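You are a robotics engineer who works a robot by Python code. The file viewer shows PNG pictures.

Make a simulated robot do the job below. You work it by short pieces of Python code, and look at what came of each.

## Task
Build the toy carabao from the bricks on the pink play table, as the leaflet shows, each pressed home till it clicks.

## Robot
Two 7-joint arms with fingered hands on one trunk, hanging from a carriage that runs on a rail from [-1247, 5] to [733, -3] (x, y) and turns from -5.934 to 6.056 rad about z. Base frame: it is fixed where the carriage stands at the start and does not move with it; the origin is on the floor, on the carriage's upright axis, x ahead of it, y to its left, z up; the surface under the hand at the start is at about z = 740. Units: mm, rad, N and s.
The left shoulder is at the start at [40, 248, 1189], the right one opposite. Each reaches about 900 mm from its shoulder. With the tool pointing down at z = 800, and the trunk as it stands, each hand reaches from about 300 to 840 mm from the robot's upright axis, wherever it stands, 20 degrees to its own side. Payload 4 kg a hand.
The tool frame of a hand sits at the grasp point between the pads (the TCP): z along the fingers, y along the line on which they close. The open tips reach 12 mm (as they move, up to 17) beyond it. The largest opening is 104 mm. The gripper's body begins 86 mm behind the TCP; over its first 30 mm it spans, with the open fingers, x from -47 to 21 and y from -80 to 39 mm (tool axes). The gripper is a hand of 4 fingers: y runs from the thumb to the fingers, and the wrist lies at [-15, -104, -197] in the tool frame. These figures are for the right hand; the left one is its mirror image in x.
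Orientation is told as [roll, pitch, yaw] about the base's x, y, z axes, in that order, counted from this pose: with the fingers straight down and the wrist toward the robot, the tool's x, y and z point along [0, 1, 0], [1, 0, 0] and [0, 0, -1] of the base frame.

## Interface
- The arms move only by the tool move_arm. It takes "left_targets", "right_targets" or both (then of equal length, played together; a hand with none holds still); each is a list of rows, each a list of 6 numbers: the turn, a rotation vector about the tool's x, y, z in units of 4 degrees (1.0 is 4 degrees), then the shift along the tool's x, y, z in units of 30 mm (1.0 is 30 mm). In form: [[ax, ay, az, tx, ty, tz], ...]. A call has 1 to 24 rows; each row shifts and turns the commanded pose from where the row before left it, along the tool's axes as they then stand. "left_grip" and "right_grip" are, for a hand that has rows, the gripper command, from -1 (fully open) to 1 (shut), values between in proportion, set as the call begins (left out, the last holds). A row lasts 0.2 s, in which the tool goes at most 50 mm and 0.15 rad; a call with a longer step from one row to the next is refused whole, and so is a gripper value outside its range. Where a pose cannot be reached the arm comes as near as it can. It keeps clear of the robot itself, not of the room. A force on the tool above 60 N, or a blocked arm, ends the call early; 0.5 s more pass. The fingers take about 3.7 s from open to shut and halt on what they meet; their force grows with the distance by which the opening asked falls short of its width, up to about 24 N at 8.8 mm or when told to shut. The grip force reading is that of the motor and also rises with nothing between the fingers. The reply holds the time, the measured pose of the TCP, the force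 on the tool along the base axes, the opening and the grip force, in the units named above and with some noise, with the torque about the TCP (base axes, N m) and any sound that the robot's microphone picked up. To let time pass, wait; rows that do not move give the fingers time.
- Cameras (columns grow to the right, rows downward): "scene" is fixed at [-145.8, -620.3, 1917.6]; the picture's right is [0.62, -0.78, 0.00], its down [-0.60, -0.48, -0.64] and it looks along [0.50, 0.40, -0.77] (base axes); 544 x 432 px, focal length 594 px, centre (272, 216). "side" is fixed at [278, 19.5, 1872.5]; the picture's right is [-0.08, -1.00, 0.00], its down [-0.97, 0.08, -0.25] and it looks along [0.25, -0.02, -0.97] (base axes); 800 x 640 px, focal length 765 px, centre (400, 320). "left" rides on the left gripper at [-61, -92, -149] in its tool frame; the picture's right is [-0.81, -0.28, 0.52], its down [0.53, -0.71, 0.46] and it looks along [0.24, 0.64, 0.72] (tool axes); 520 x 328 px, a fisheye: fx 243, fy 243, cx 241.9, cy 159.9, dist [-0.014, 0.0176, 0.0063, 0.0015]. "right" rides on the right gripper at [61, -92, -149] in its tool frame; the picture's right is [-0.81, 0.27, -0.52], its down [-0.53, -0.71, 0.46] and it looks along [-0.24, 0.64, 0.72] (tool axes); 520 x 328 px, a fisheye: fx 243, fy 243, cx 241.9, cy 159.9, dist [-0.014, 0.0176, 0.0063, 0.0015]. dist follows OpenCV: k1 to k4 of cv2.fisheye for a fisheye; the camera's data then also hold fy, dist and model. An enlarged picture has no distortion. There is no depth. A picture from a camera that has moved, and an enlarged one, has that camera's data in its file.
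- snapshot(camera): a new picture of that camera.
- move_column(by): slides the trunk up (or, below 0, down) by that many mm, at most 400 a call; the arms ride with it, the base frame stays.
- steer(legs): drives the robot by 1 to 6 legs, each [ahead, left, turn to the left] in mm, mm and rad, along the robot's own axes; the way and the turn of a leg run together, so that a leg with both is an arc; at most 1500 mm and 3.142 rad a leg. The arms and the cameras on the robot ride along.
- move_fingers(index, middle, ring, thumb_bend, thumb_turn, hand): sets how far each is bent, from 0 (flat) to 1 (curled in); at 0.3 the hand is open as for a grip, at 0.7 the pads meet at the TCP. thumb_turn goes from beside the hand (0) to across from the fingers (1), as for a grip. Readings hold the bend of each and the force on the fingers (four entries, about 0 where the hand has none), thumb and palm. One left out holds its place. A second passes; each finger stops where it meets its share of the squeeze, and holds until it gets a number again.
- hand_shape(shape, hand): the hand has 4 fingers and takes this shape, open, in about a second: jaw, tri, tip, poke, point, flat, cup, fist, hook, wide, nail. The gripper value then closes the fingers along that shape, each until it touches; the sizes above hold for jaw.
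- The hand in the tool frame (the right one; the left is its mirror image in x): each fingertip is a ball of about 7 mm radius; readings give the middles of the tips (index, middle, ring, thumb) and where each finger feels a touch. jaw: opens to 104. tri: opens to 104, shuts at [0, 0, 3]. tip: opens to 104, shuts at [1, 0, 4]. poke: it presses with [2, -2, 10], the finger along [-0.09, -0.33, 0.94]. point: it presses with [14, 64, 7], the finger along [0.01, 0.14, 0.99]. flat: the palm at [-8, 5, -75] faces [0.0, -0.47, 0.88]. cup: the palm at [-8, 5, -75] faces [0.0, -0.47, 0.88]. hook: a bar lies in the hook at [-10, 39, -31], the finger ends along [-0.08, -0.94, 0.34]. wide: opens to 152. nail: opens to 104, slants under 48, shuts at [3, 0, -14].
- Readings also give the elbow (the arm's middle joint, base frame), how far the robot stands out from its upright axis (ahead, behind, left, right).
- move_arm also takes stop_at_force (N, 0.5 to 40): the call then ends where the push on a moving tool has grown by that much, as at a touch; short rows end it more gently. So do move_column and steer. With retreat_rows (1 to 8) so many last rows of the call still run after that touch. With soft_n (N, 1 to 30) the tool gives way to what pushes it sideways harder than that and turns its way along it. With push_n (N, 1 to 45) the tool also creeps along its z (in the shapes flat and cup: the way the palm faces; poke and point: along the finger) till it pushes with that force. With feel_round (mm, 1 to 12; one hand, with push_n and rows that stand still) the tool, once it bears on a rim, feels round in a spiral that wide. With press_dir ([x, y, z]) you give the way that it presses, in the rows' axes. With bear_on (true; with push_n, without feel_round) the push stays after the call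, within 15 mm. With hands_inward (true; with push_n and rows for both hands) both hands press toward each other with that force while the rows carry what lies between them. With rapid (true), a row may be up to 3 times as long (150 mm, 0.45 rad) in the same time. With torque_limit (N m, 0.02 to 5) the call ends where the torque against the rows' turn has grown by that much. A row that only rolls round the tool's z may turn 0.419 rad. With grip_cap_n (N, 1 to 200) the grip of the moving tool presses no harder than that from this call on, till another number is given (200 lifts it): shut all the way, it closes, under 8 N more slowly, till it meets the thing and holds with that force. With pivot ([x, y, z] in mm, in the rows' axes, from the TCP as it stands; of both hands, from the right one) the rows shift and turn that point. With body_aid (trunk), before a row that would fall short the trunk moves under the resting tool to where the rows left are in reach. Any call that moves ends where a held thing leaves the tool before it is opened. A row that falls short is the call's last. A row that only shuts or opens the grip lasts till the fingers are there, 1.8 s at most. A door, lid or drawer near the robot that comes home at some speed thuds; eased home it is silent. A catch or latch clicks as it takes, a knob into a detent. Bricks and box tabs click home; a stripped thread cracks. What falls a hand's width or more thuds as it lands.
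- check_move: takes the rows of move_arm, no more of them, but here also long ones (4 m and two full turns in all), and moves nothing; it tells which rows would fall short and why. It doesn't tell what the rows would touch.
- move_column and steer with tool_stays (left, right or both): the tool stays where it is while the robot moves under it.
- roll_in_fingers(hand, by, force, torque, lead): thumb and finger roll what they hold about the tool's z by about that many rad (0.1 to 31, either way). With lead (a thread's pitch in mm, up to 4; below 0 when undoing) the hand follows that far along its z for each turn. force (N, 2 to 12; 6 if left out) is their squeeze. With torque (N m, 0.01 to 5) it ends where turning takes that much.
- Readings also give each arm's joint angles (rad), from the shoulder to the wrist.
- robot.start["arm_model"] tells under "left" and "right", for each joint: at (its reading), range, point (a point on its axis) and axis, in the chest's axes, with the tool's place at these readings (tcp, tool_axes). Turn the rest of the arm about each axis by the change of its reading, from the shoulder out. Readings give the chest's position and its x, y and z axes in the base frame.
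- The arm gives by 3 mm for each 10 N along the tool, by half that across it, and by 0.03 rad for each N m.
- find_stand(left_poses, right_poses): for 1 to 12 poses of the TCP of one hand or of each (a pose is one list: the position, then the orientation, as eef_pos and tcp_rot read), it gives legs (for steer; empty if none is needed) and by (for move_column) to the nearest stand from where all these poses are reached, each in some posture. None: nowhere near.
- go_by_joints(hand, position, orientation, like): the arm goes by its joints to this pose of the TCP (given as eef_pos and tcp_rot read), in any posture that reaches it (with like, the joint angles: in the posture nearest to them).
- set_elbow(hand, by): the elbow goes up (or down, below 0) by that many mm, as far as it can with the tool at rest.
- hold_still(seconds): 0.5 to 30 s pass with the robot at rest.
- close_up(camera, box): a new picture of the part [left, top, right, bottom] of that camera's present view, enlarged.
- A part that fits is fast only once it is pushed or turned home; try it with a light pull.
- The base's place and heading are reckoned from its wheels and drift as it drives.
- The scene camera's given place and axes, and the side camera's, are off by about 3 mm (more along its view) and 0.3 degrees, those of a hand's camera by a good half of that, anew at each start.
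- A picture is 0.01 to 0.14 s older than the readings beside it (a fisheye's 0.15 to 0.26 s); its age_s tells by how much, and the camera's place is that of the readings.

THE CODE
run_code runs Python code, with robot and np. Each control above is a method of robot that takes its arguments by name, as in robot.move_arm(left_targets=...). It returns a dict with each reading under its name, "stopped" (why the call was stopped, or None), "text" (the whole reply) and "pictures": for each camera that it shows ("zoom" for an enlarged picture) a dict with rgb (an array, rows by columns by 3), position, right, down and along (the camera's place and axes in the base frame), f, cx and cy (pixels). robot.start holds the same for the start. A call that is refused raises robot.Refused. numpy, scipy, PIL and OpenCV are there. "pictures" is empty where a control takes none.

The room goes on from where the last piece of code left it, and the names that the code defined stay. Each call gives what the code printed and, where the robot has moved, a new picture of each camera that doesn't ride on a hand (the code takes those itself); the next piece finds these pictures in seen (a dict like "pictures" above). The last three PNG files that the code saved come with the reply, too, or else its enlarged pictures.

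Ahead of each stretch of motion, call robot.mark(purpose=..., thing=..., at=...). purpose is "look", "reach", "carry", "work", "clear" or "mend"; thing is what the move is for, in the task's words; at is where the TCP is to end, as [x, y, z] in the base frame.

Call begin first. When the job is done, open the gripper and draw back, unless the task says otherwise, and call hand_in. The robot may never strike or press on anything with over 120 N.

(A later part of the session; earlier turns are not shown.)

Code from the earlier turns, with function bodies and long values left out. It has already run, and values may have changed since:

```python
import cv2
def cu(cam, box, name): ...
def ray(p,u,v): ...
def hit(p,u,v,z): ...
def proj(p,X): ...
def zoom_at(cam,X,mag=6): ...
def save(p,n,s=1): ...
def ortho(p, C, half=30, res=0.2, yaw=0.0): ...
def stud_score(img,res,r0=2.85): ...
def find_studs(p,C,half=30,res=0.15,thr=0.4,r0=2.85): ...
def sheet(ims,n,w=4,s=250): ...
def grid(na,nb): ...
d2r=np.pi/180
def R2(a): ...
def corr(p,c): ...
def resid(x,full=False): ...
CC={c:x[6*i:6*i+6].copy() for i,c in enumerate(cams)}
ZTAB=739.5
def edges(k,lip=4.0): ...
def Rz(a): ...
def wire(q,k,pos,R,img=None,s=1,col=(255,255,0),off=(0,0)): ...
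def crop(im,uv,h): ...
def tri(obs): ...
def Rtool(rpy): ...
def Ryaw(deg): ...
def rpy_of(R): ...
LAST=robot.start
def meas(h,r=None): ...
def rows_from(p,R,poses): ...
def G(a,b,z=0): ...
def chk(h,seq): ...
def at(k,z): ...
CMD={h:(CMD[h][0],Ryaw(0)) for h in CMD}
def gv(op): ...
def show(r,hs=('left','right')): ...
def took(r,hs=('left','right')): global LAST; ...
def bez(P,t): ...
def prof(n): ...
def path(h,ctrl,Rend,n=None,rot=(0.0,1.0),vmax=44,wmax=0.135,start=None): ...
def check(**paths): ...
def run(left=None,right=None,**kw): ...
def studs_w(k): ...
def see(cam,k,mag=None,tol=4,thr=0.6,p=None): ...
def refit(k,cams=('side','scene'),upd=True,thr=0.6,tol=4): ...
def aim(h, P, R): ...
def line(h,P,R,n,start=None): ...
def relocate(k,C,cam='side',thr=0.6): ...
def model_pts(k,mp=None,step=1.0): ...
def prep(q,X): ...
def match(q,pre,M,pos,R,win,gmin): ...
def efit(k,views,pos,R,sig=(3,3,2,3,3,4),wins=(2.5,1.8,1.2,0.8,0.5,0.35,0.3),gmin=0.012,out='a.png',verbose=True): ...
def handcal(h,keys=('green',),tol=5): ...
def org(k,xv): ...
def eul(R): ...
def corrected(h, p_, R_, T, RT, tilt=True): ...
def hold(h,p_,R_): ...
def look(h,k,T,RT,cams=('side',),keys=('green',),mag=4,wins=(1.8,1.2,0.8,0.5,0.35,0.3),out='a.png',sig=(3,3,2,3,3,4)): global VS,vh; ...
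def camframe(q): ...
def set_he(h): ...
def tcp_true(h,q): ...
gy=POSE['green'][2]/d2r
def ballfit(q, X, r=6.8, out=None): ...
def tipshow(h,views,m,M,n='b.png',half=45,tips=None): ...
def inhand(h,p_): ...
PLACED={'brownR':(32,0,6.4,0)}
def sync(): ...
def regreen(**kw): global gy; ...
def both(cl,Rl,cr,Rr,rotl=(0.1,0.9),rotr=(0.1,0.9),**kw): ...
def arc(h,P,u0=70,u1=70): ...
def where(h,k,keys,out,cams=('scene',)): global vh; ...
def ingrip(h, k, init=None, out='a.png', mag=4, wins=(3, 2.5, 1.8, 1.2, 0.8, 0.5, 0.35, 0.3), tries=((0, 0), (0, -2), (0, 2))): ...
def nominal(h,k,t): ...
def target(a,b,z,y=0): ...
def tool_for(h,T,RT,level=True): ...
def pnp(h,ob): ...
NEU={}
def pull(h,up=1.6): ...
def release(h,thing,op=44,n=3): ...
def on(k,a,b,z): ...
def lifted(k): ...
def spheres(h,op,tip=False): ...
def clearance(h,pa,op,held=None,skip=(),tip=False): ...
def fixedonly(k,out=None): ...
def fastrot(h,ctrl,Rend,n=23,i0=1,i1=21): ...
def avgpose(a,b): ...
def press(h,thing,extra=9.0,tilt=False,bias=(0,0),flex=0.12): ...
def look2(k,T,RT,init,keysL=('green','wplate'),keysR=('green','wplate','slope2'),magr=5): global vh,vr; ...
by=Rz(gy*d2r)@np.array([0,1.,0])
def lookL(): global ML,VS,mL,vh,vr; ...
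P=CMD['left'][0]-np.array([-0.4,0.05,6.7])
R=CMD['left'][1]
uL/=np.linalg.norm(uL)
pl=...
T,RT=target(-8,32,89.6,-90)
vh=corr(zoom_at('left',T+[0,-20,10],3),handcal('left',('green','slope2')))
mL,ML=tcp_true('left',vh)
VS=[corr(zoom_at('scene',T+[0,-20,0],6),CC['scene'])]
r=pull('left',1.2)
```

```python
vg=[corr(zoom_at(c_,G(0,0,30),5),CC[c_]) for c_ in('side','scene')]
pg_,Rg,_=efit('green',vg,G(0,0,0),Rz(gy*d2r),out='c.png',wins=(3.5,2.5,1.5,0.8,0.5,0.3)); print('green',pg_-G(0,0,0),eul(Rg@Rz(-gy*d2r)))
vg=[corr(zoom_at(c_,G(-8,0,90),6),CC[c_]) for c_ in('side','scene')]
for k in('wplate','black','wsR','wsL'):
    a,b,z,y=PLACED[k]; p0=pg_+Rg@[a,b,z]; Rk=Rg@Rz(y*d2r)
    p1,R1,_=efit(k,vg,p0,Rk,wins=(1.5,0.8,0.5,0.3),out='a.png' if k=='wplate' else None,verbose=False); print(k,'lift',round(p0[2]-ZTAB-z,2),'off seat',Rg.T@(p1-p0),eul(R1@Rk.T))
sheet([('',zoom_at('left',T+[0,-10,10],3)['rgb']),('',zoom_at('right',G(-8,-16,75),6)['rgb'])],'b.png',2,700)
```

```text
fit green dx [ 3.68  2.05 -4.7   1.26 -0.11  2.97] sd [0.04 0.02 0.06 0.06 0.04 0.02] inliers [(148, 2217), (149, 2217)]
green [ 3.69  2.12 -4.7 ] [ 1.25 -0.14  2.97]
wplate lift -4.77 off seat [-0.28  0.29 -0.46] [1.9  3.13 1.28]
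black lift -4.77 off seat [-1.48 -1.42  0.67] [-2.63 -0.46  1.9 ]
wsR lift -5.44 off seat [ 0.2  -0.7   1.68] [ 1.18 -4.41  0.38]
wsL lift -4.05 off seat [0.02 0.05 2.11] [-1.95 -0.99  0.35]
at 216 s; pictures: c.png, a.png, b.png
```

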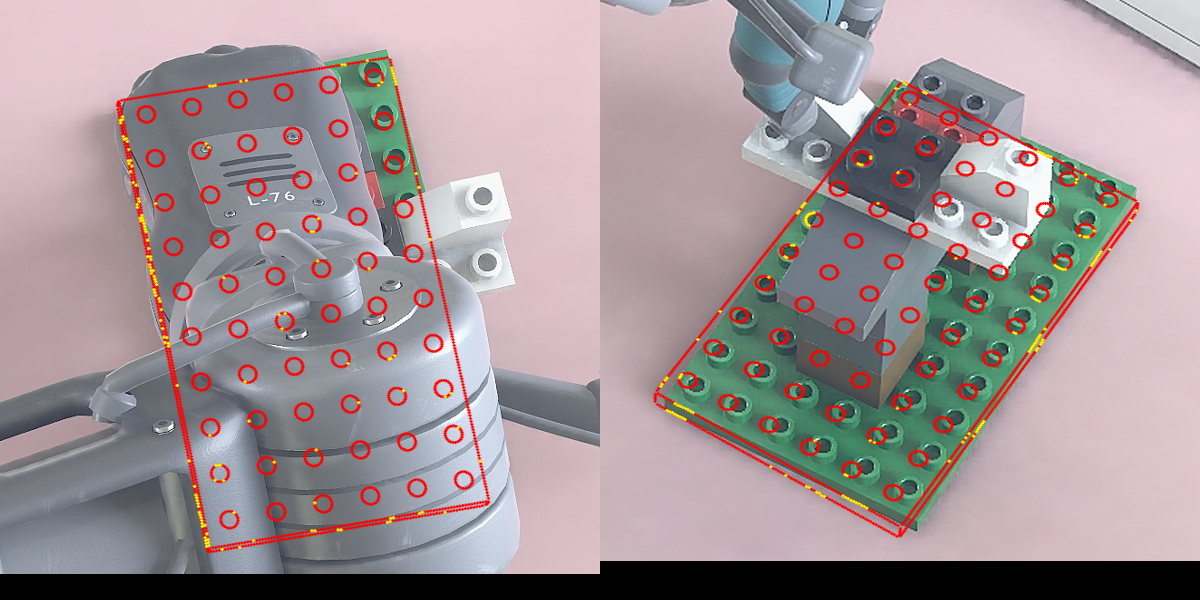

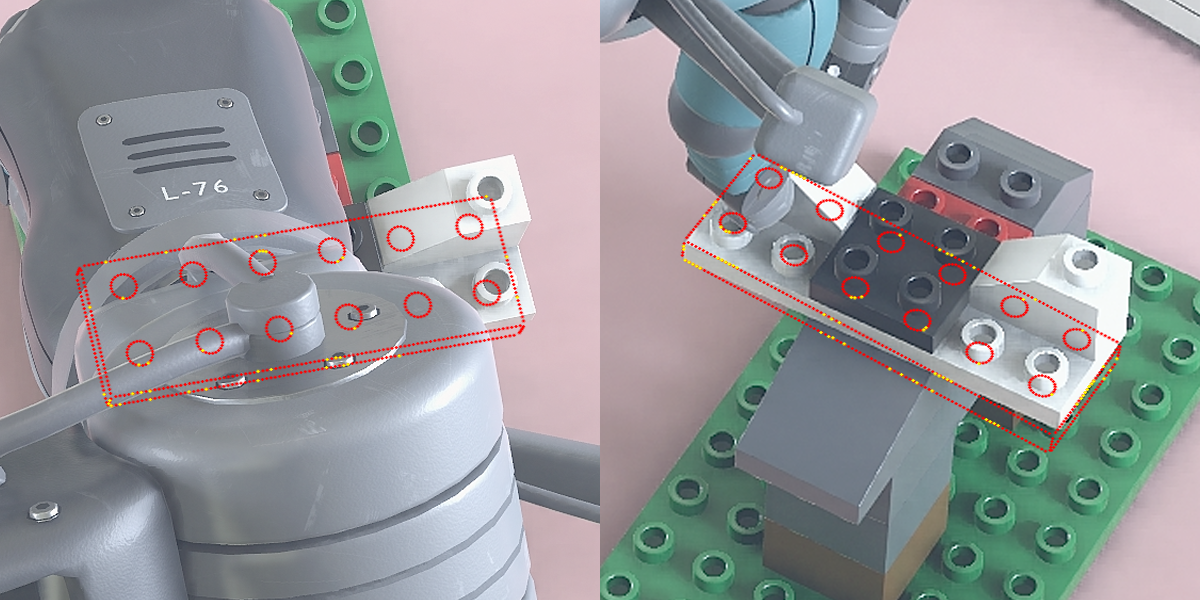

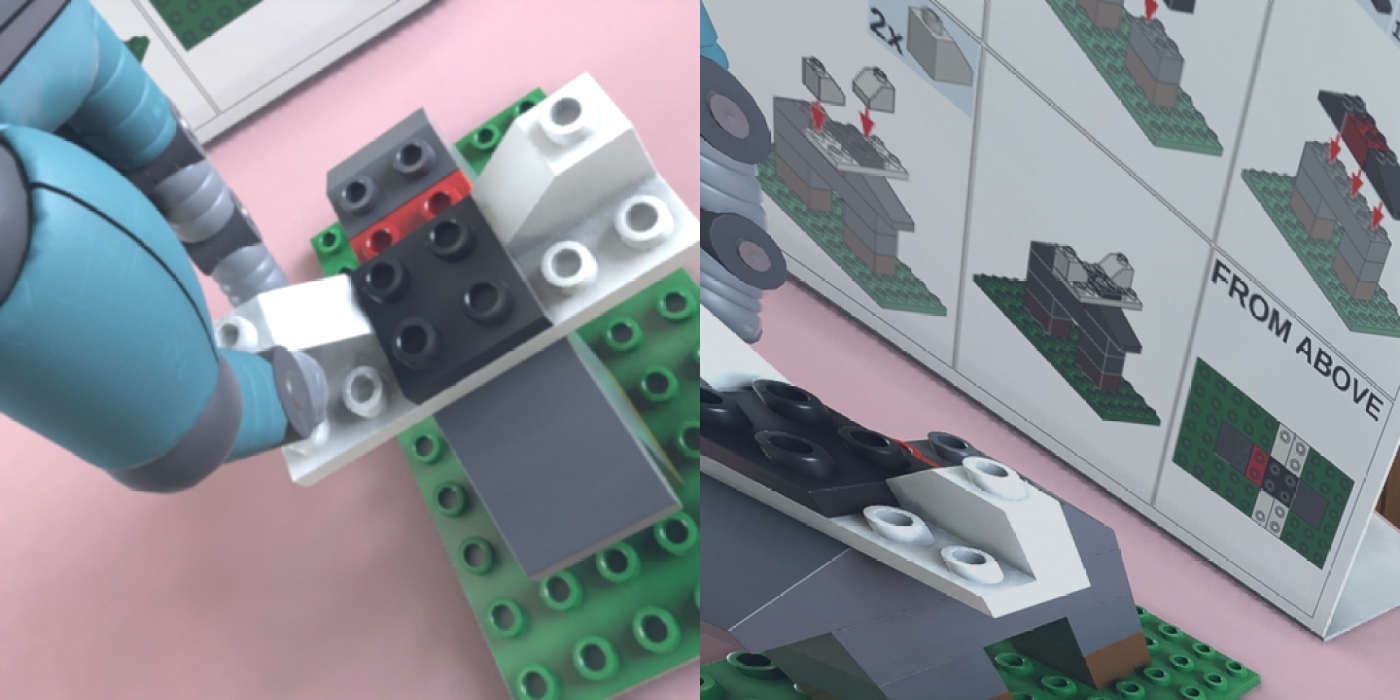

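```python
P,R=NEU['left']; P=P+[0,0,-0.6]
robot.mark(purpose='clear',thing='white 1x2 slope (left horn)',at=(P+[0,3,32]).tolist())
r=run(left=[(P,R)]*2+[(P+[0,0,0.6],R),(P+[0,0,1.8],R)]+line('left',P+[0,3,32],R,4,start=(P+[0,0,1.8],R))+[(P+[0,3,32],R)],left_grip=gv(32))
```

```text
t 218.1 stopped: None
left pos [576.7, -110.2, 878.8] rot [ 1.55 -0.57  3.84] F [0.0, 0.2, -0.5] T [0.0, 0.01, 0.01] gap 31.9 ff 0.1 [0.0, 0.0, 0.0, 0.0, 0.0, 0.0] 
   tips [[-0.3, 23.1, 4.3], [9.1, -3.2, -48.9], [25.0, -7.0, -56.0], [-0.2, -24.3, 2.5]] q [1.288, 0.019, -1.543, 1.332, 0.637, -1.443, 1.431]
  * left joints allow a turn about the tool's z of : [2.094, -0.873]
    left meas-cmd [-1.27  1.1   0.33] [ 0.28 -0.17  0.02]
at 218 s; pictures: scene, side
```

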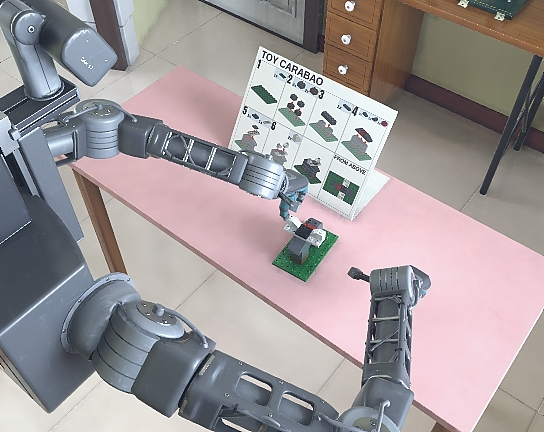

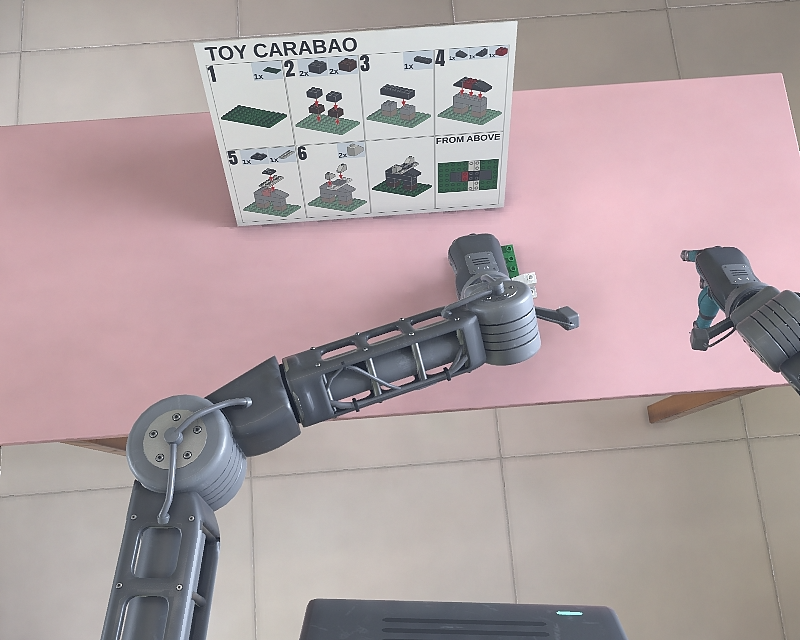

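```python
regreen(tol=7); regreen(tol=5); regreen()
vg=[corr(zoom_at(c_,G(-8,0,75),6),CC[c_]) for c_ in('side','scene')]
vh=corr(zoom_at('left',G(-12,0,90),3),handcal('left',('green',)))
vr=corr(zoom_at('right',G(-12,-10,60),3),handcal('right',('green',)))
for k in('wplate','black','wsR','wsL','slope3','slope2'):
    T2,RT2=target(*PLACED[k])
    p1,R1,n=efit(k,[vg[1],vh,vr],T2,RT2,wins=(1.5,0.8,0.5,0.3),out={'wplate':'a.png','wsL':'c.png'}.get(k),verbose=False); print(k,'off seat',p1-T2,eul(R1@RT2.T),n)
sheet([('',v['rgb']) for v in vg+[vh,vr]],'b.png',2,650)
```

```text
  green side 3 [2.87 2.43]
  green scene 35 [ 1.38 -0.71]
green change [ 1.19 -0.21] 2.6
  green side 3 [ 0.02 -0.01]
  green scene 34 [-0.16  0.24]
green change [-0.04  0.  ] 0.02
  green side 3 [ 0.05 -0.04]
  green scene 32 [-0.06  0.22]
green change [0.02 0.01] -0.01
pnp left 41 c [-0.41  2.14  0.31  0.08  0.27 -0.11] rms 0.087
pnp right 54 c [-0.01  0.27  2.1   0.14  0.14  0.08] rms 0.11
wplate off seat [-0.02 -0.19  0.49] [-1.27 -0.11 -0.21] 562
black off seat [0.14 0.12 0.26] [-1.47  0.01 -0.41] 352
wsR off seat [-0.05  0.03  1.34] [-1.   -0.45 -0.11] 241
wsL off seat [-0.49 -0.78  1.14] [-1.3  -1.06 -1.05] 155
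slope3 off seat [ 0.66  0.12 -0.65] [-1.37 -0.35 -0.82] 213
slope2 off seat [ 0.3   0.04 -0.21] [0.15 0.05 0.43] 279
at 223 s; pictures: a.png, c.png, b.png
```

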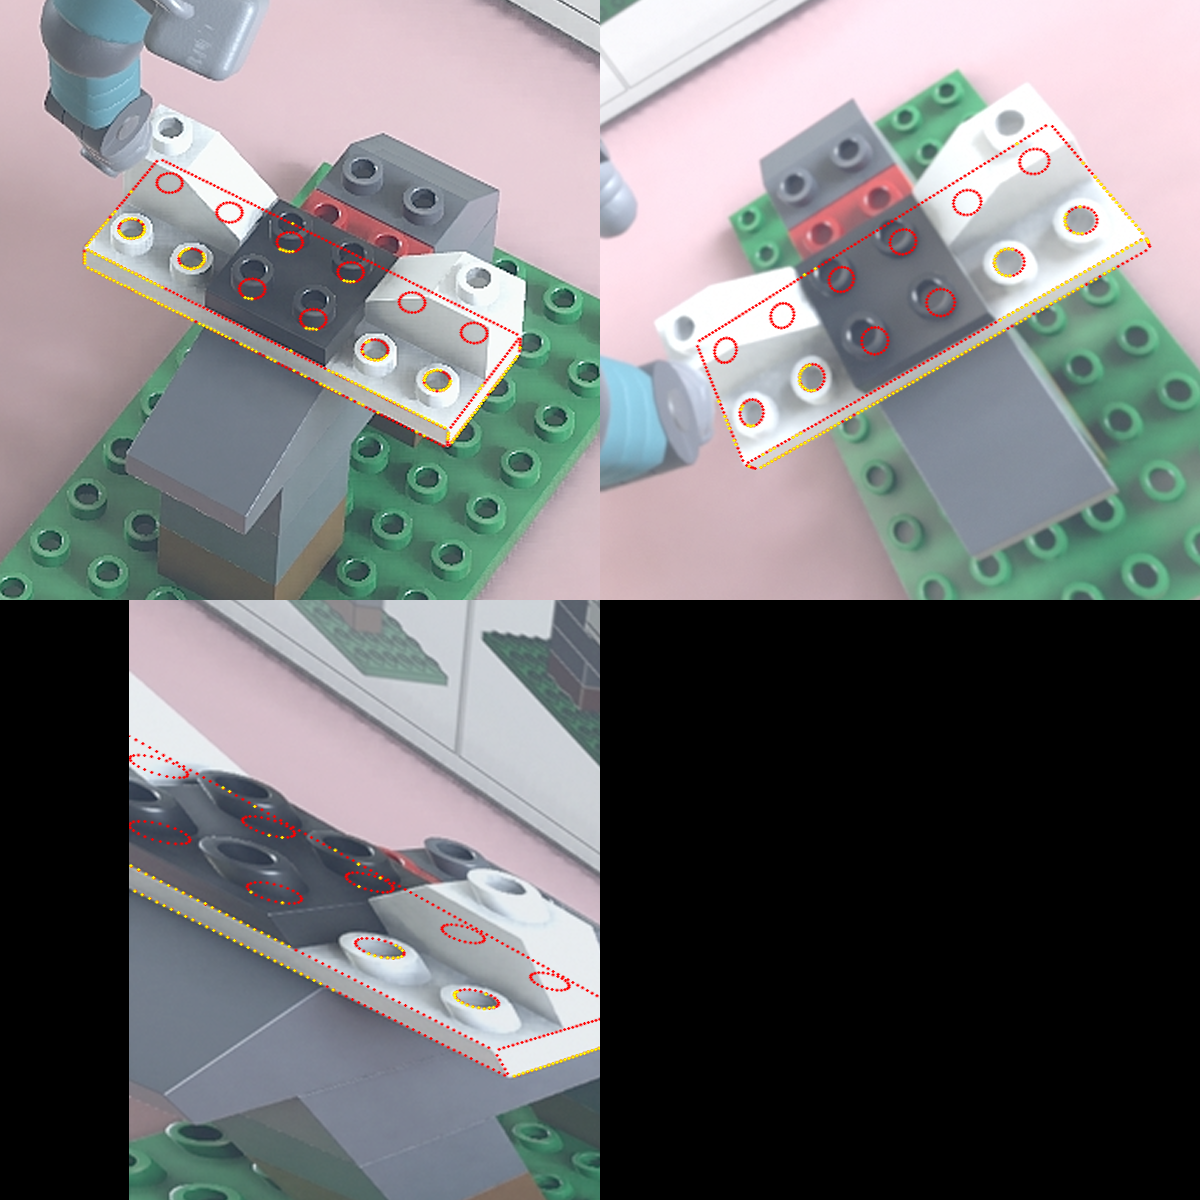

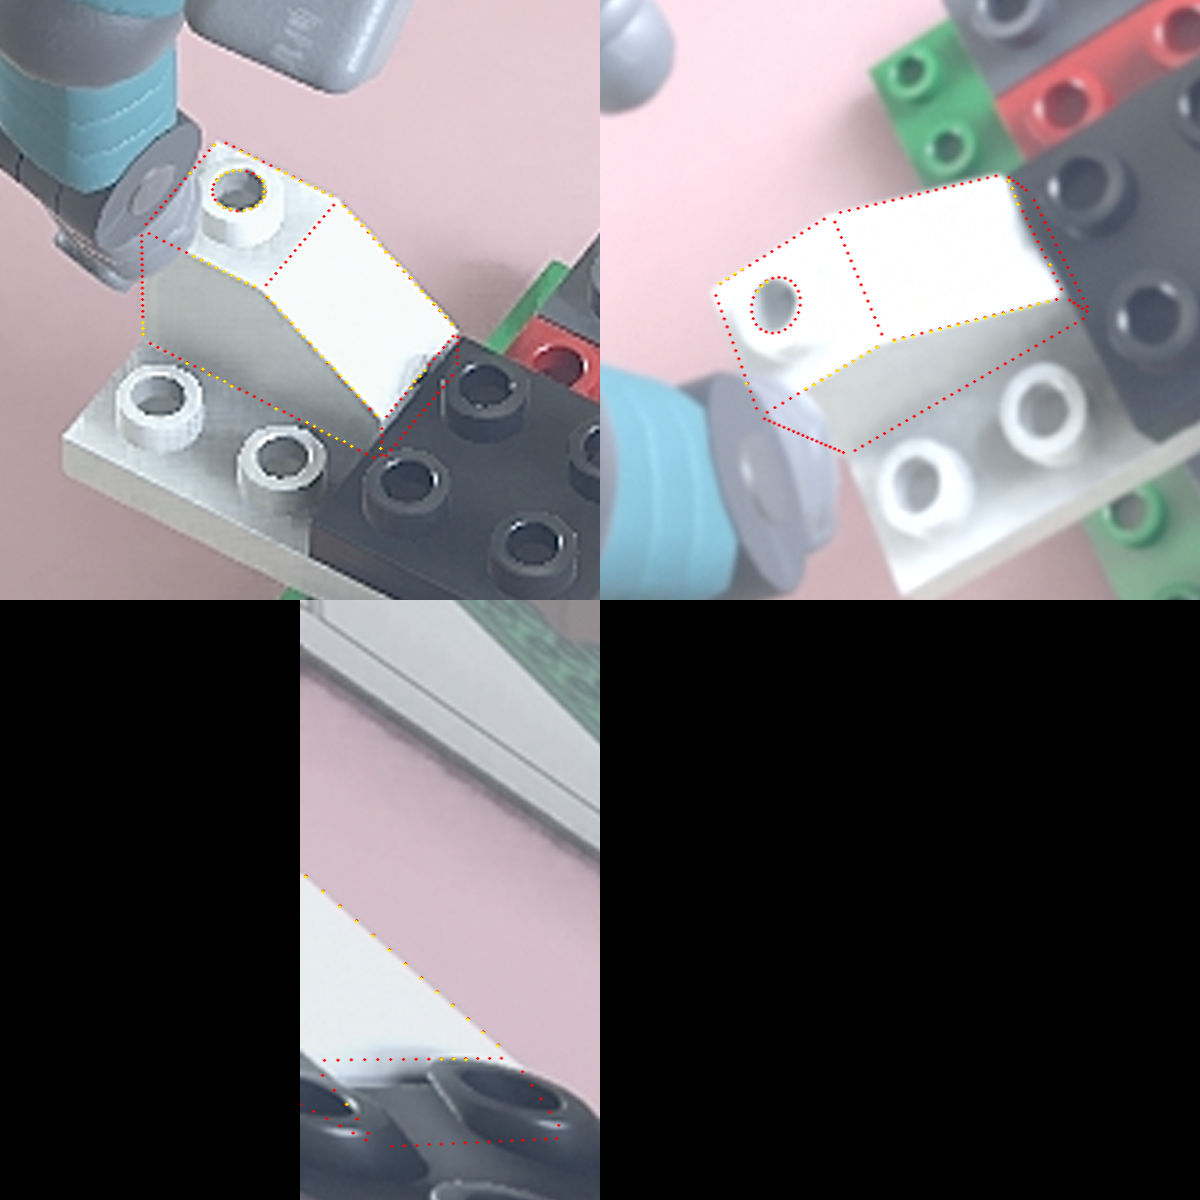

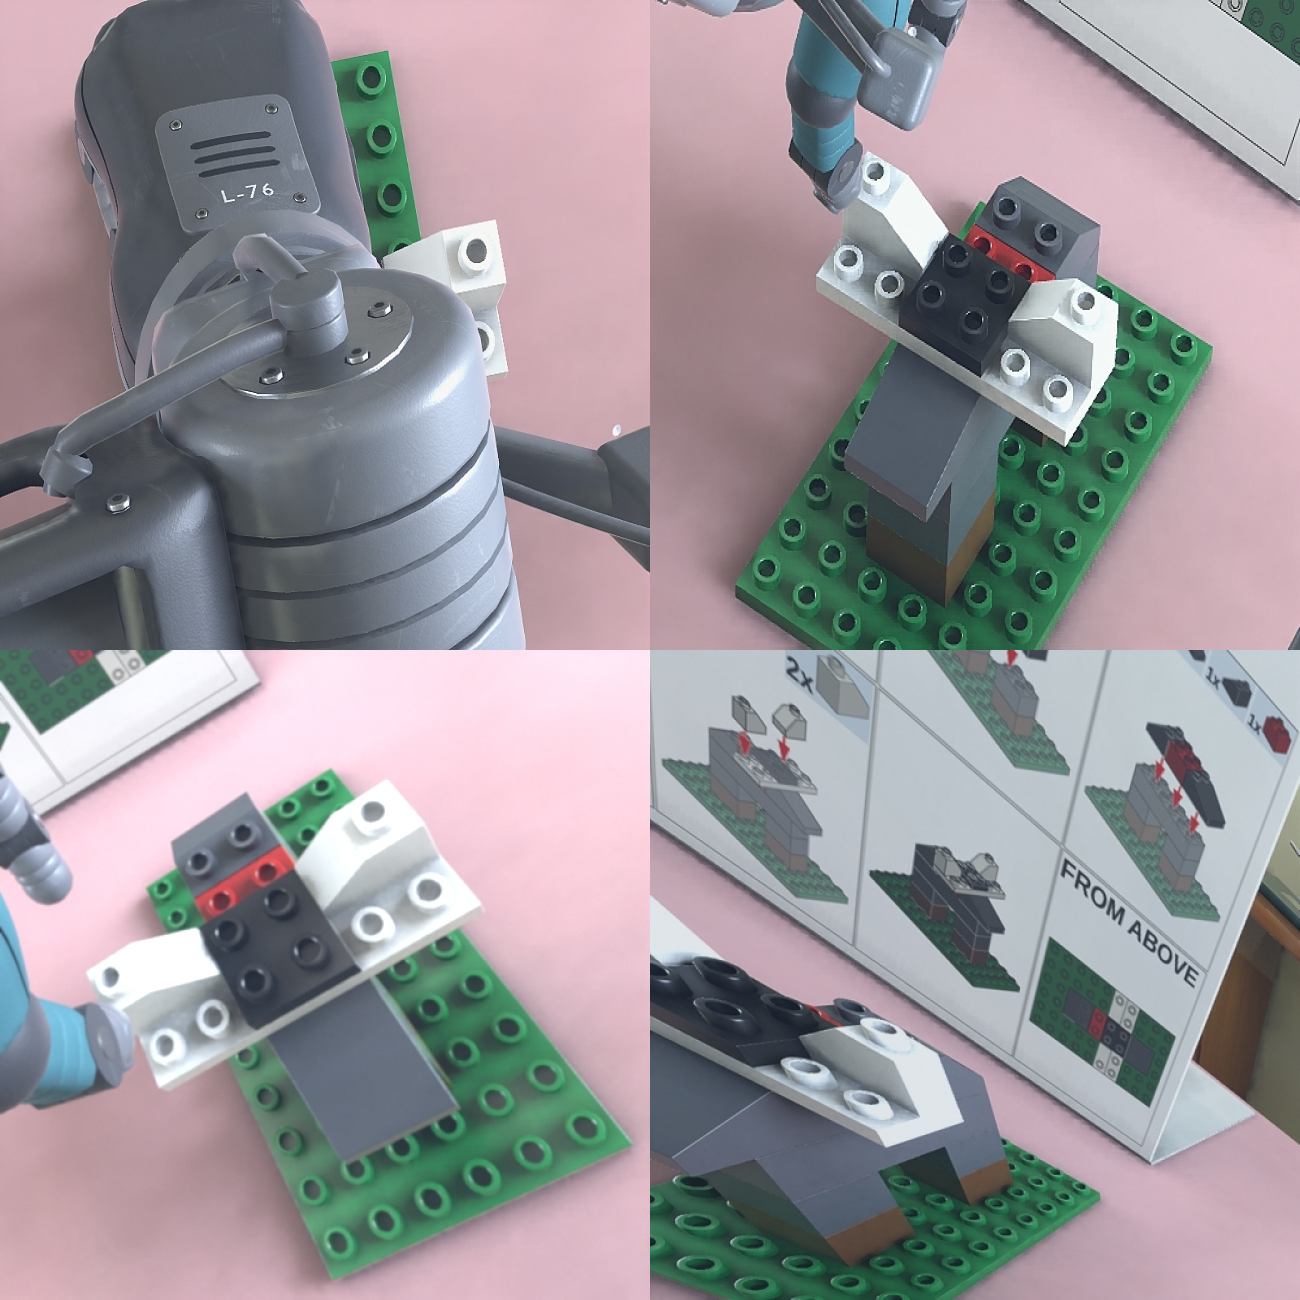

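```python
Tw,RTw=target(*PLACED['wplate'])
pw,Rw,n=efit('wplate',vg+[vh,vr],Tw,RTw,wins=(1.5,0.8,0.5,0.3),out=None,verbose=False); print(pw-Tw,eul(Rw@RTw.T))
D=Rw@RTw.T
for k in('wsL','wsR','black'):
    T2,RT2=target(*PLACED[k]); p0=pw+D@(T2-Tw); R0_=D@RT2
    for nm,vv in(('scene',[vg[1]]),('left',[vh]),('right',[vr]),('all',[vg[1],vh,vr])):
        p1,R1,n=efit(k,vv,p0,R0_,wins=(1.5,0.8,0.5,0.3),out='a.png' if k=='wsL' and nm=='all' else None,verbose=False,sig=(0.01,0.01,2,1,1,0.02)); print(k,nm,'off seat',p1-p0,eul(R1@R0_.T),n)
T2,_=target(*PLACED['wsL'])
sheet([('',zoom_at('left',T2+[-8,0,3],6)['rgb']),('',crop(cv2.resize(vg[1]['rgb'],None,fx=4,fy=4,interpolation=cv2.INTER_CUBIC),proj(vg[1],T2+[0,0,5])*4,350))],'b.png',2,700)
```

```text
[-0.04 -0.23  0.6 ] [-1.24 -0.26 -0.15]
wsL scene off seat [0.06 0.03 0.2 ] [ 0.19 -0.33 -0.  ] 103
wsL left off seat [0.3  0.11 0.47] [ 0.69 -1.81 -0.01] 58
wsL right off seat [ 0.13  0.06 -0.26] [ 0.36 -0.76 -0.  ] 22
wsL all off seat [0.12 0.1  0.27] [ 0.58 -0.71 -0.  ] 139
wsR scene off seat [0.04 0.03 0.22] [ 0.18 -0.25 -0.  ] 156
wsR left off seat [ 0.21 -0.16  0.58] [-0.98 -1.24  0.01] 81
wsR right off seat [-0.05  0.22 -0.16] [1.27 0.29 0.  ] 50
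wsR all off seat [0.06 0.03 0.13] [ 0.16 -0.35 -0.  ] 243
black scene off seat [-0.02  0.03  0.07] [ 0.51  0.32 -0.  ] 181
black left off seat [-0.04 -0.05  0.12] [-1.04  0.65 -0.01] 121
black right off seat [-0.01 -0.03 -0.18] [-0.48  0.21 -0.  ] 113
black all off seat [-0.03  0.   -0.09] [-0.02  0.53 -0.  ] 331
at 225 s; pictures: a.png, b.png
```

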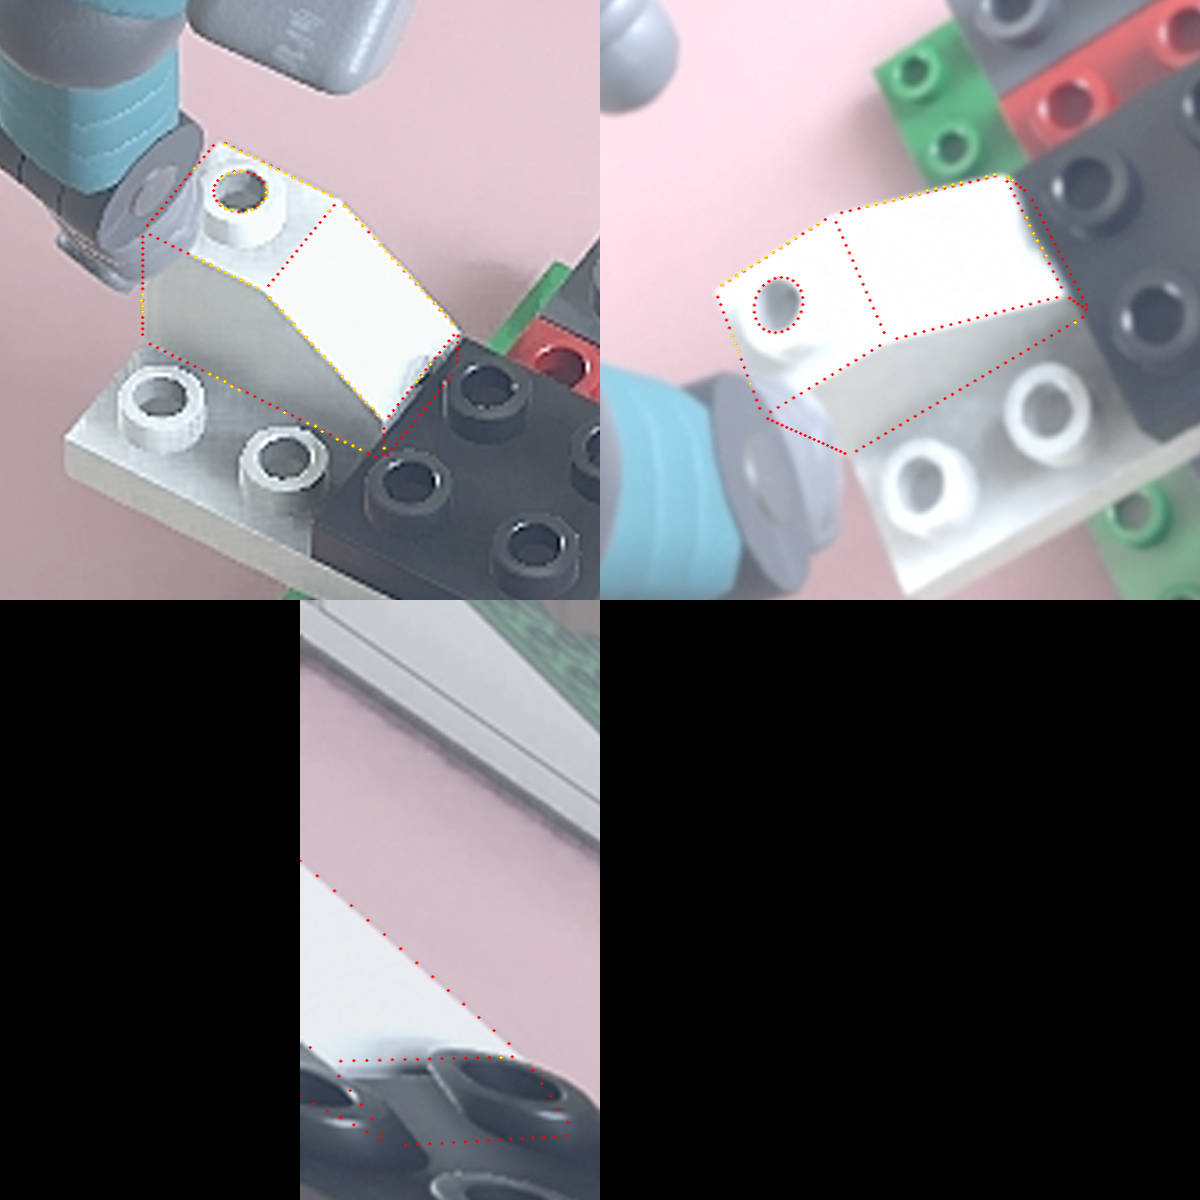

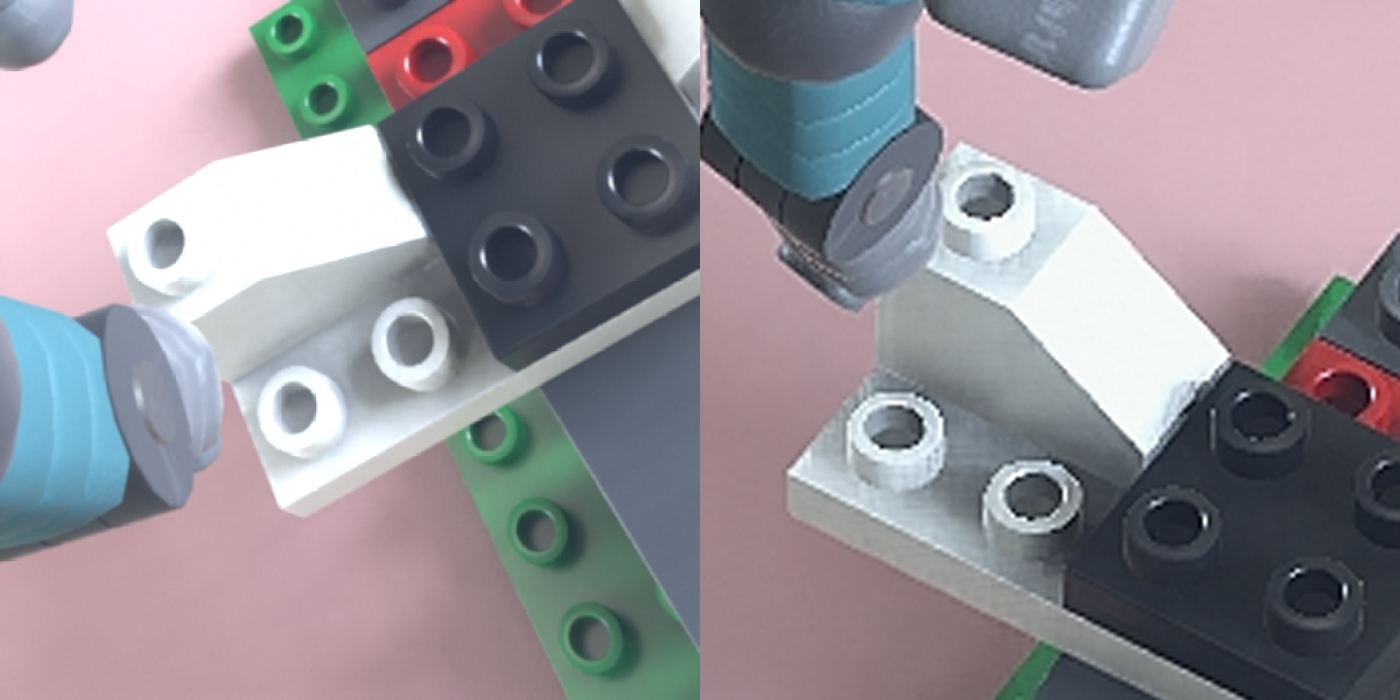

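```python
robot.mark(purpose='mend',thing='white 2x6 plate',at=G(-16,-1,107).tolist())
r=took(robot.hand_shape(shape='poke',hand='left'),['left'])
```

```text
t 227.1 stopped: None
left pos [576.5, -110.2, 878.3] rot [ 1.55 -0.57  3.84] F [-0.3, -0.4, -0.8] T [0.02, 0.0, 0.02] gap 0.0 ff 0.0 [0.0, 0.1, 0.0, 0.0, 0.1, 0.0] 
   tips [[-1.4, 4.4, 4.1], [8.9, -3.3, -41.7], [25.4, -6.7, -52.1], [-11.3, 0.8, -39.4]] q [1.288, 0.019, -1.543, 1.332, 0.637, -1.442, 1.431]
at 227 s; pictures: scene, side
```

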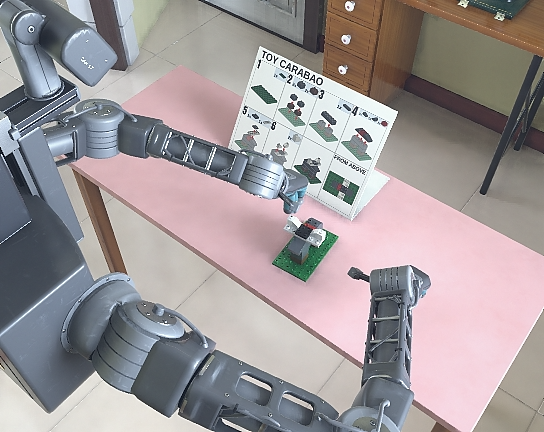

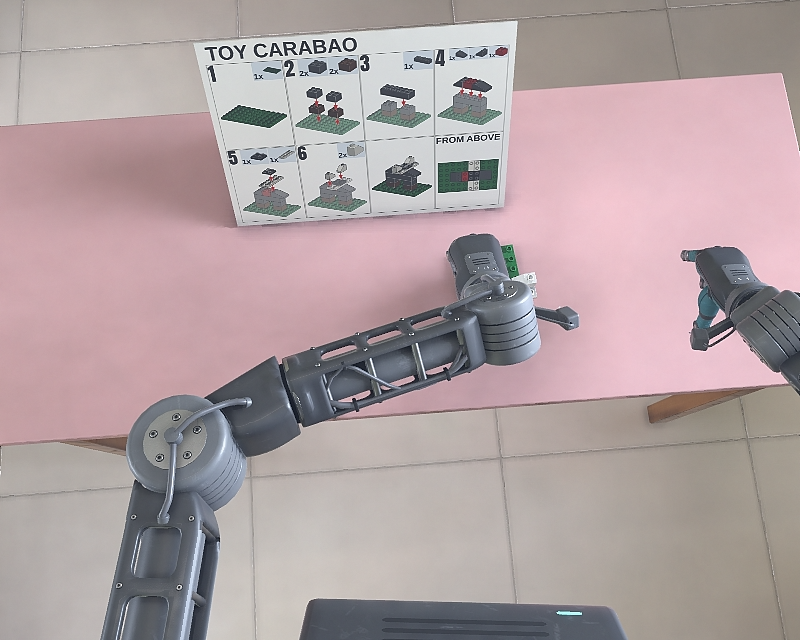

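```python
c=handcal('left',('green','slope2')); vh=corr(zoom_at('left',CMD['left'][0]+[0,-8,-8],2.5),c); mL,ML=tcp_true('left',vh); print(mL-CMD['left'][0],rpy_of(ML)/d2r, LAST['left_fingertips'])
tipshow('left',[vh,corr(zoom_at('scene',mL,6),CC['scene'])],mL,ML,'a.png',55)
```

```text
pnp left 43 c [-0.73  2.02  0.33  0.05  0.32 -0.12] rms 0.093
[-2.83  0.37  0.23] [ 1.21 -0.48  3.75] [[-1.4, 4.4, 4.1], [8.9, -3.3, -41.7], [25.4, -6.7, -52.1], [-11.3, 0.8, -39.4]]
at 230 s; pictures: a.png
```

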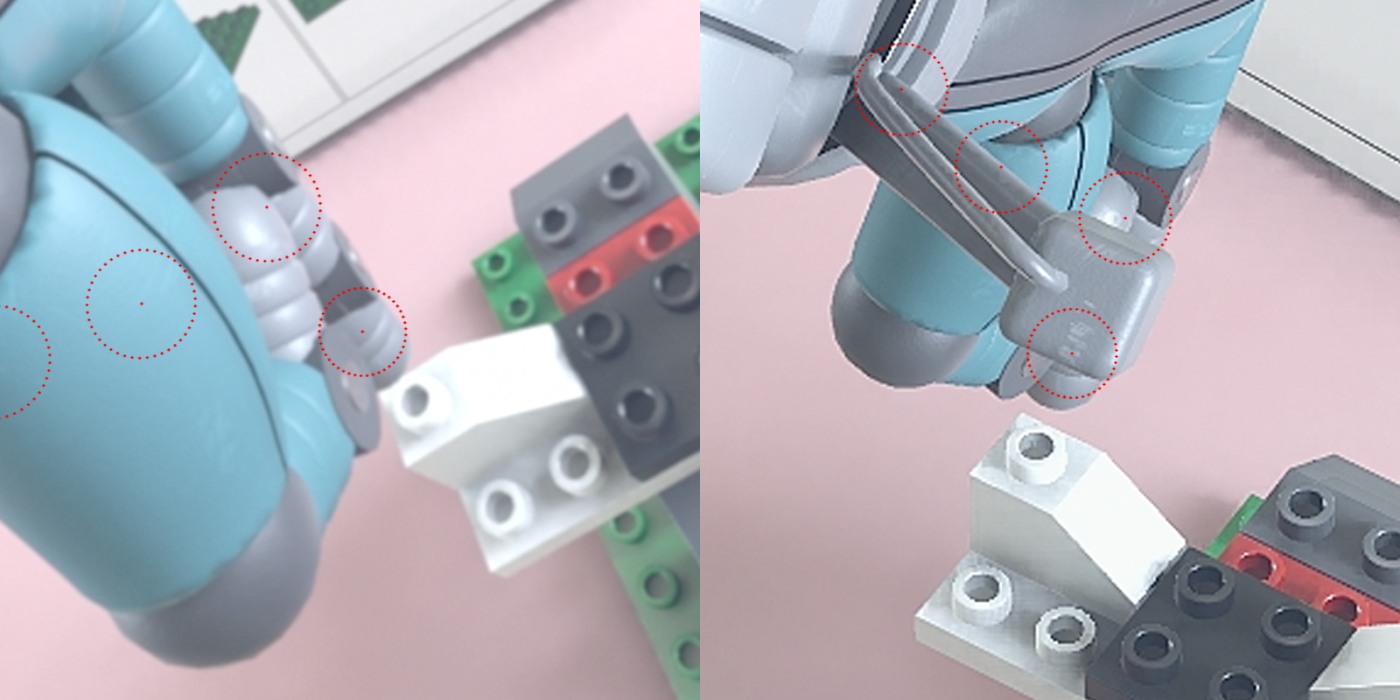

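```python
R=Ryaw(4.5); P=G(-16,-0.8,97.2)-R@np.array([-1.5,3.2,11.5])-np.array([-2.2,0.3,0.0]); NEU['left']=(P,R); print(P)
uL=P-np.array([40,248,0]); uL[2]=0; uL/=np.linalg.norm(uL)
s0=CMD['left'][0]
pa=path('left',[s0+[-4,-20,0],P+[0,0,26],P+[0,0,16],P+[0,0,5]],R,n=6)
pa+=[(P+[0,0,z]-uL*0.2*max(0,-z),R) for z in(3,1,-1,-3,-5,-7,-9)]
robot.mark(purpose='mend',thing='white 2x6 plate, pressed home again through the black plate',at=P.tolist())
r=run(left=pa); print(r.get('heard'))
```

```text
[ 570.56 -148.98  848.2 ]
t 233.3 stopped: None
left pos [572.2, -148.0, 845.2] rot [ 0.11 -0.46  4.3 ] F [1.0, -1.2, 13.4] T [-0.1, -0.02, 0.01] gap 0.0 ff 0.2 [13.7, 0.0, 0.0, 0.1, 0.0, 0.1] 
   tips [[-4.1, -2.0, 1.8], [8.5, -3.3, -46.6], [25.0, -7.8, -54.6], [-5.4, -3.3, -41.0]] q [1.225, -0.094, -1.557, 1.189, 0.581, -1.384, 1.463]
  * left_touch : [[-4.3, 0.6, 9.5], None, None, None]
  * left joints allow a turn about the tool's z of : [1.92, -0.698]
  * heard : click
    left meas-cmd [ 3.08 -0.1   6.  ] [ 0.15 -0.45 -0.2 ]
click
at 233 s; pictures: scene, side
```

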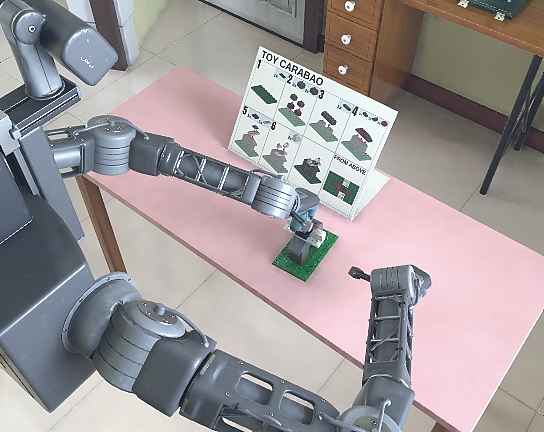

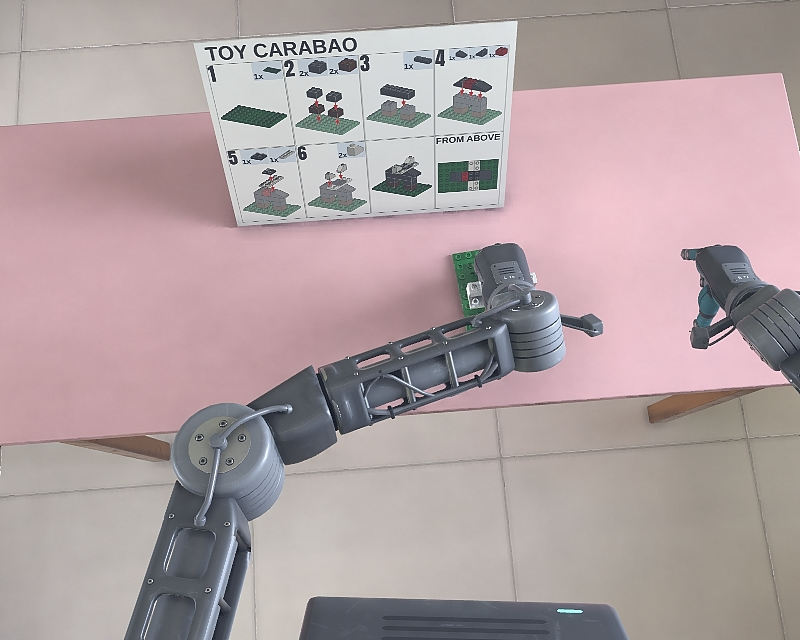

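```python
regreen(tol=6); regreen()
vg=[corr(zoom_at(c_,G(-8,0,75),6),CC[c_]) for c_ in('side','scene')]
vh=corr(zoom_at('left',G(-12,0,90),3),handcal('left',('green',)))
vr=corr(zoom_at('right',G(-12,-10,60),3),handcal('right',('green',)))
for k in('wplate','black','wsR'):
    T2,RT2=target(*PLACED[k])
    p1,R1,n=efit(k,[vg[1],vh,vr],T2,RT2,wins=(1.5,0.8,0.5,0.3),out={'wplate':'a.png'}.get(k),verbose=False); print(k,'off seat',p1-T2,eul(R1@RT2.T),n)
```

```text
green side 9 [-0.01  0.12]
  green scene 30 [0.   0.01]
green change [-0.01  0.05] 0.0
  green side 10 [-0.31  0.06]
  green scene 32 [-0.07 -0.05]
green change [-0.01 -0.  ] 0.0
pnp left 36 c [-0.95  2.36 -0.25  0.24  0.19 -0.09] rms 0.081
pnp right 53 c [-0.07 -0.15  1.39  0.01  0.12 -0.  ] rms 0.103
wplate off seat [-0.37 -0.5   0.58] [ 0.45  0.13 -0.15] 459
black off seat [-0.01 -0.28  0.1 ] [ 0.09 -0.01 -0.24] 237
wsR off seat [-0.08 -0.25  0.17] [ 0.56 -0.95 -0.4 ] 213
at 238 s; pictures: a.png
```

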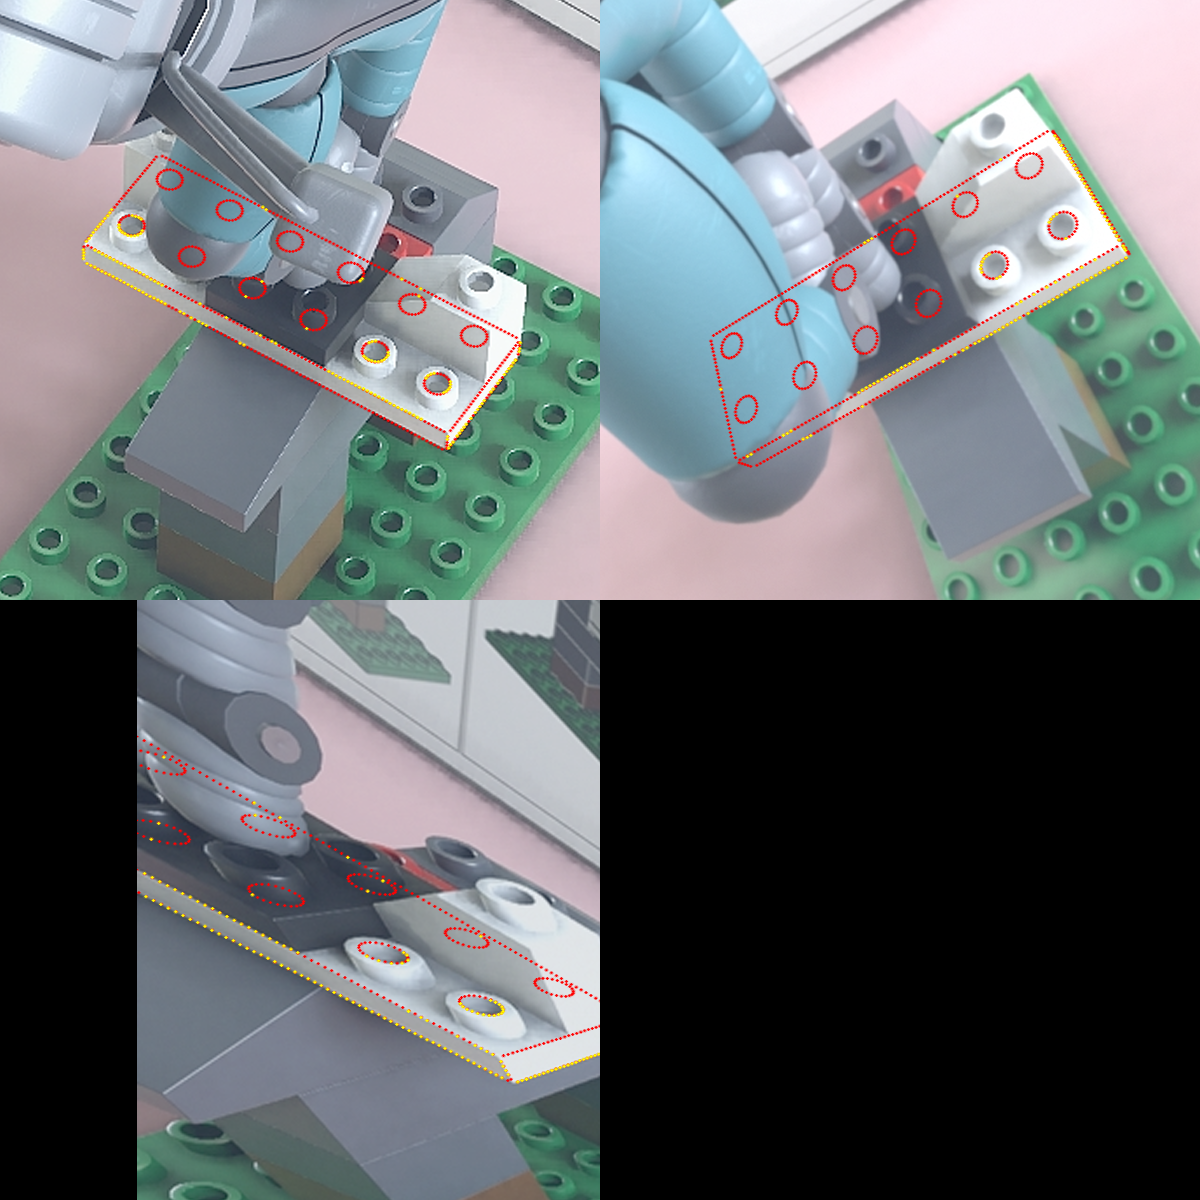

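```python
for k in('wplate','black','wsR','wsL','slope3','slope2'):
    p0,R0_=target(*PLACED[k])
    for nm,vv in(('scene',[vg[1]]),('side',[vg[0]]),('left',[vh]),('right',[vr])):
        try:
            p1,R1,n=efit(k,vv,p0,R0_,wins=(0.8,0.5,0.3),out=None,verbose=False,sig=(0.01,0.01,2,1,0.3,0.02)); print(k,nm,'off seat',p1-p0,eul(R1@R0_.T),n)
        except Exception as e: print(k,nm,e)
```

```text
wplate scene off seat [0.01 0.02 0.24] [ 0.44 -0.08  0.01] 215
wplate side off seat [0.01 0.04 0.08] [ 0.94 -0.26  0.01] 156
wplate left off seat [ 0.    0.03 -0.54] [ 0.54 -0.01 -0.  ] 141
wplate right off seat [0.   0.04 0.07] [ 0.58 -0.12 -0.02] 168
black scene off seat [-0.    0.09  0.22] [1.69 0.12 0.01] 63
black side off seat [-0.    0.   -1.01] [0.03 0.01 0.  ] 23
black left off seat [-0.02  0.03 -0.05] [ 0.47  0.27 -0.  ] 87
black right off seat [-0.01  0.   -0.11] [0.04 0.16 0.  ] 103
wsR scene off seat [ 0.03 -0.01 -0.16] [-0.05 -0.15  0.  ] 106
wsR side off seat [0.02 0.41 0.42] [ 2.48 -0.1  -0.  ] 49
wsR left off seat [ 0.05  0.03 -0.34] [ 0.19 -0.33 -0.  ] 68
wsR right off seat [-0.    0.08 -0.23] [ 0.44 -0.01 -0.  ] 73
wsL scene off seat [0.02 0.01 0.41] [ 0.06 -0.09  0.  ] 21
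wsL side off seat [-0.02  0.16  0.63] [0.96 0.12 0.  ] 108
wsL left off seat [-0.    0.02 -0.13] [ 0.13  0.02 -0.  ] 4
wsL right off seat [-0.01  0.01  0.09] [ 0.05  0.03 -0.  ] 4
slope3 scene off seat [-0.01  0.02  0.21] [0.16 0.09 0.  ] 122
slope3 side off seat [-0.01  0.04  0.2 ] [0.27 0.06 0.  ] 27
slope3 left off seat [-0.03 -0.34 -0.65] [-2.02  0.16 -0.01] 80
slope3 right off seat [0.02 0.12 0.3 ] [ 0.72 -0.07  0.  ] 68
slope2 scene off seat [-0.04  0.19  0.36] [1.19 0.24 0.01] 115
slope2 side off seat [ 0.01  0.02 -2.07] [ 0.13 -0.07 -0.  ] 16
slope2 left off seat [ 0.04 -0.16 -0.29] [-0.99 -0.26  0.  ] 93
slope2 right off seat [-0.04 -0.17  0.52] [-1.02  0.21 -0.  ] 33
at 238 s; pictures: none, as the robot has not moved
```

```python
P,R=NEU['left']
robot.mark(purpose='work',thing='white 2x6 plate and black plate',at=(P+[0,0,-5]).tolist())
r=run(left=[(P+[0,0,z]-uL*0.2*(-z)+by*o,R) for z,o in((-10.5,0.4),(-12.5,0.8),(-14.5,1.1),(-16,1.3))]); print(r.get('heard'))
```

```text
t 239.5 stopped: None
left pos [571.9, -148.0, 845.6] rot [-0.4  -0.92  4.3 ] F [0.0, -0.2, 27.5] T [-0.16, -0.1, 0.01] gap 0.0 ff 0.1 [27.9, 0.1, 0.0, 0.0, 0.1, 0.1] 
   tips [[-3.5, -1.5, 1.9], [8.5, -3.3, -46.6], [25.0, -7.8, -54.6], [-5.4, -3.3, -41.0]] q [1.236, -0.087, -1.573, 1.204, 0.588, -1.379, 1.48]
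  * left_touch : [[-4.6, 2.0, 9.7], None, None, None]
  * left joints allow a turn about the tool's z of : [2.094, -0.698]
    left meas-cmd [ 3.95 -2.24 13.4 ] [-0.33 -0.94 -0.21]
None
at 240 s; pictures: scene, side
```

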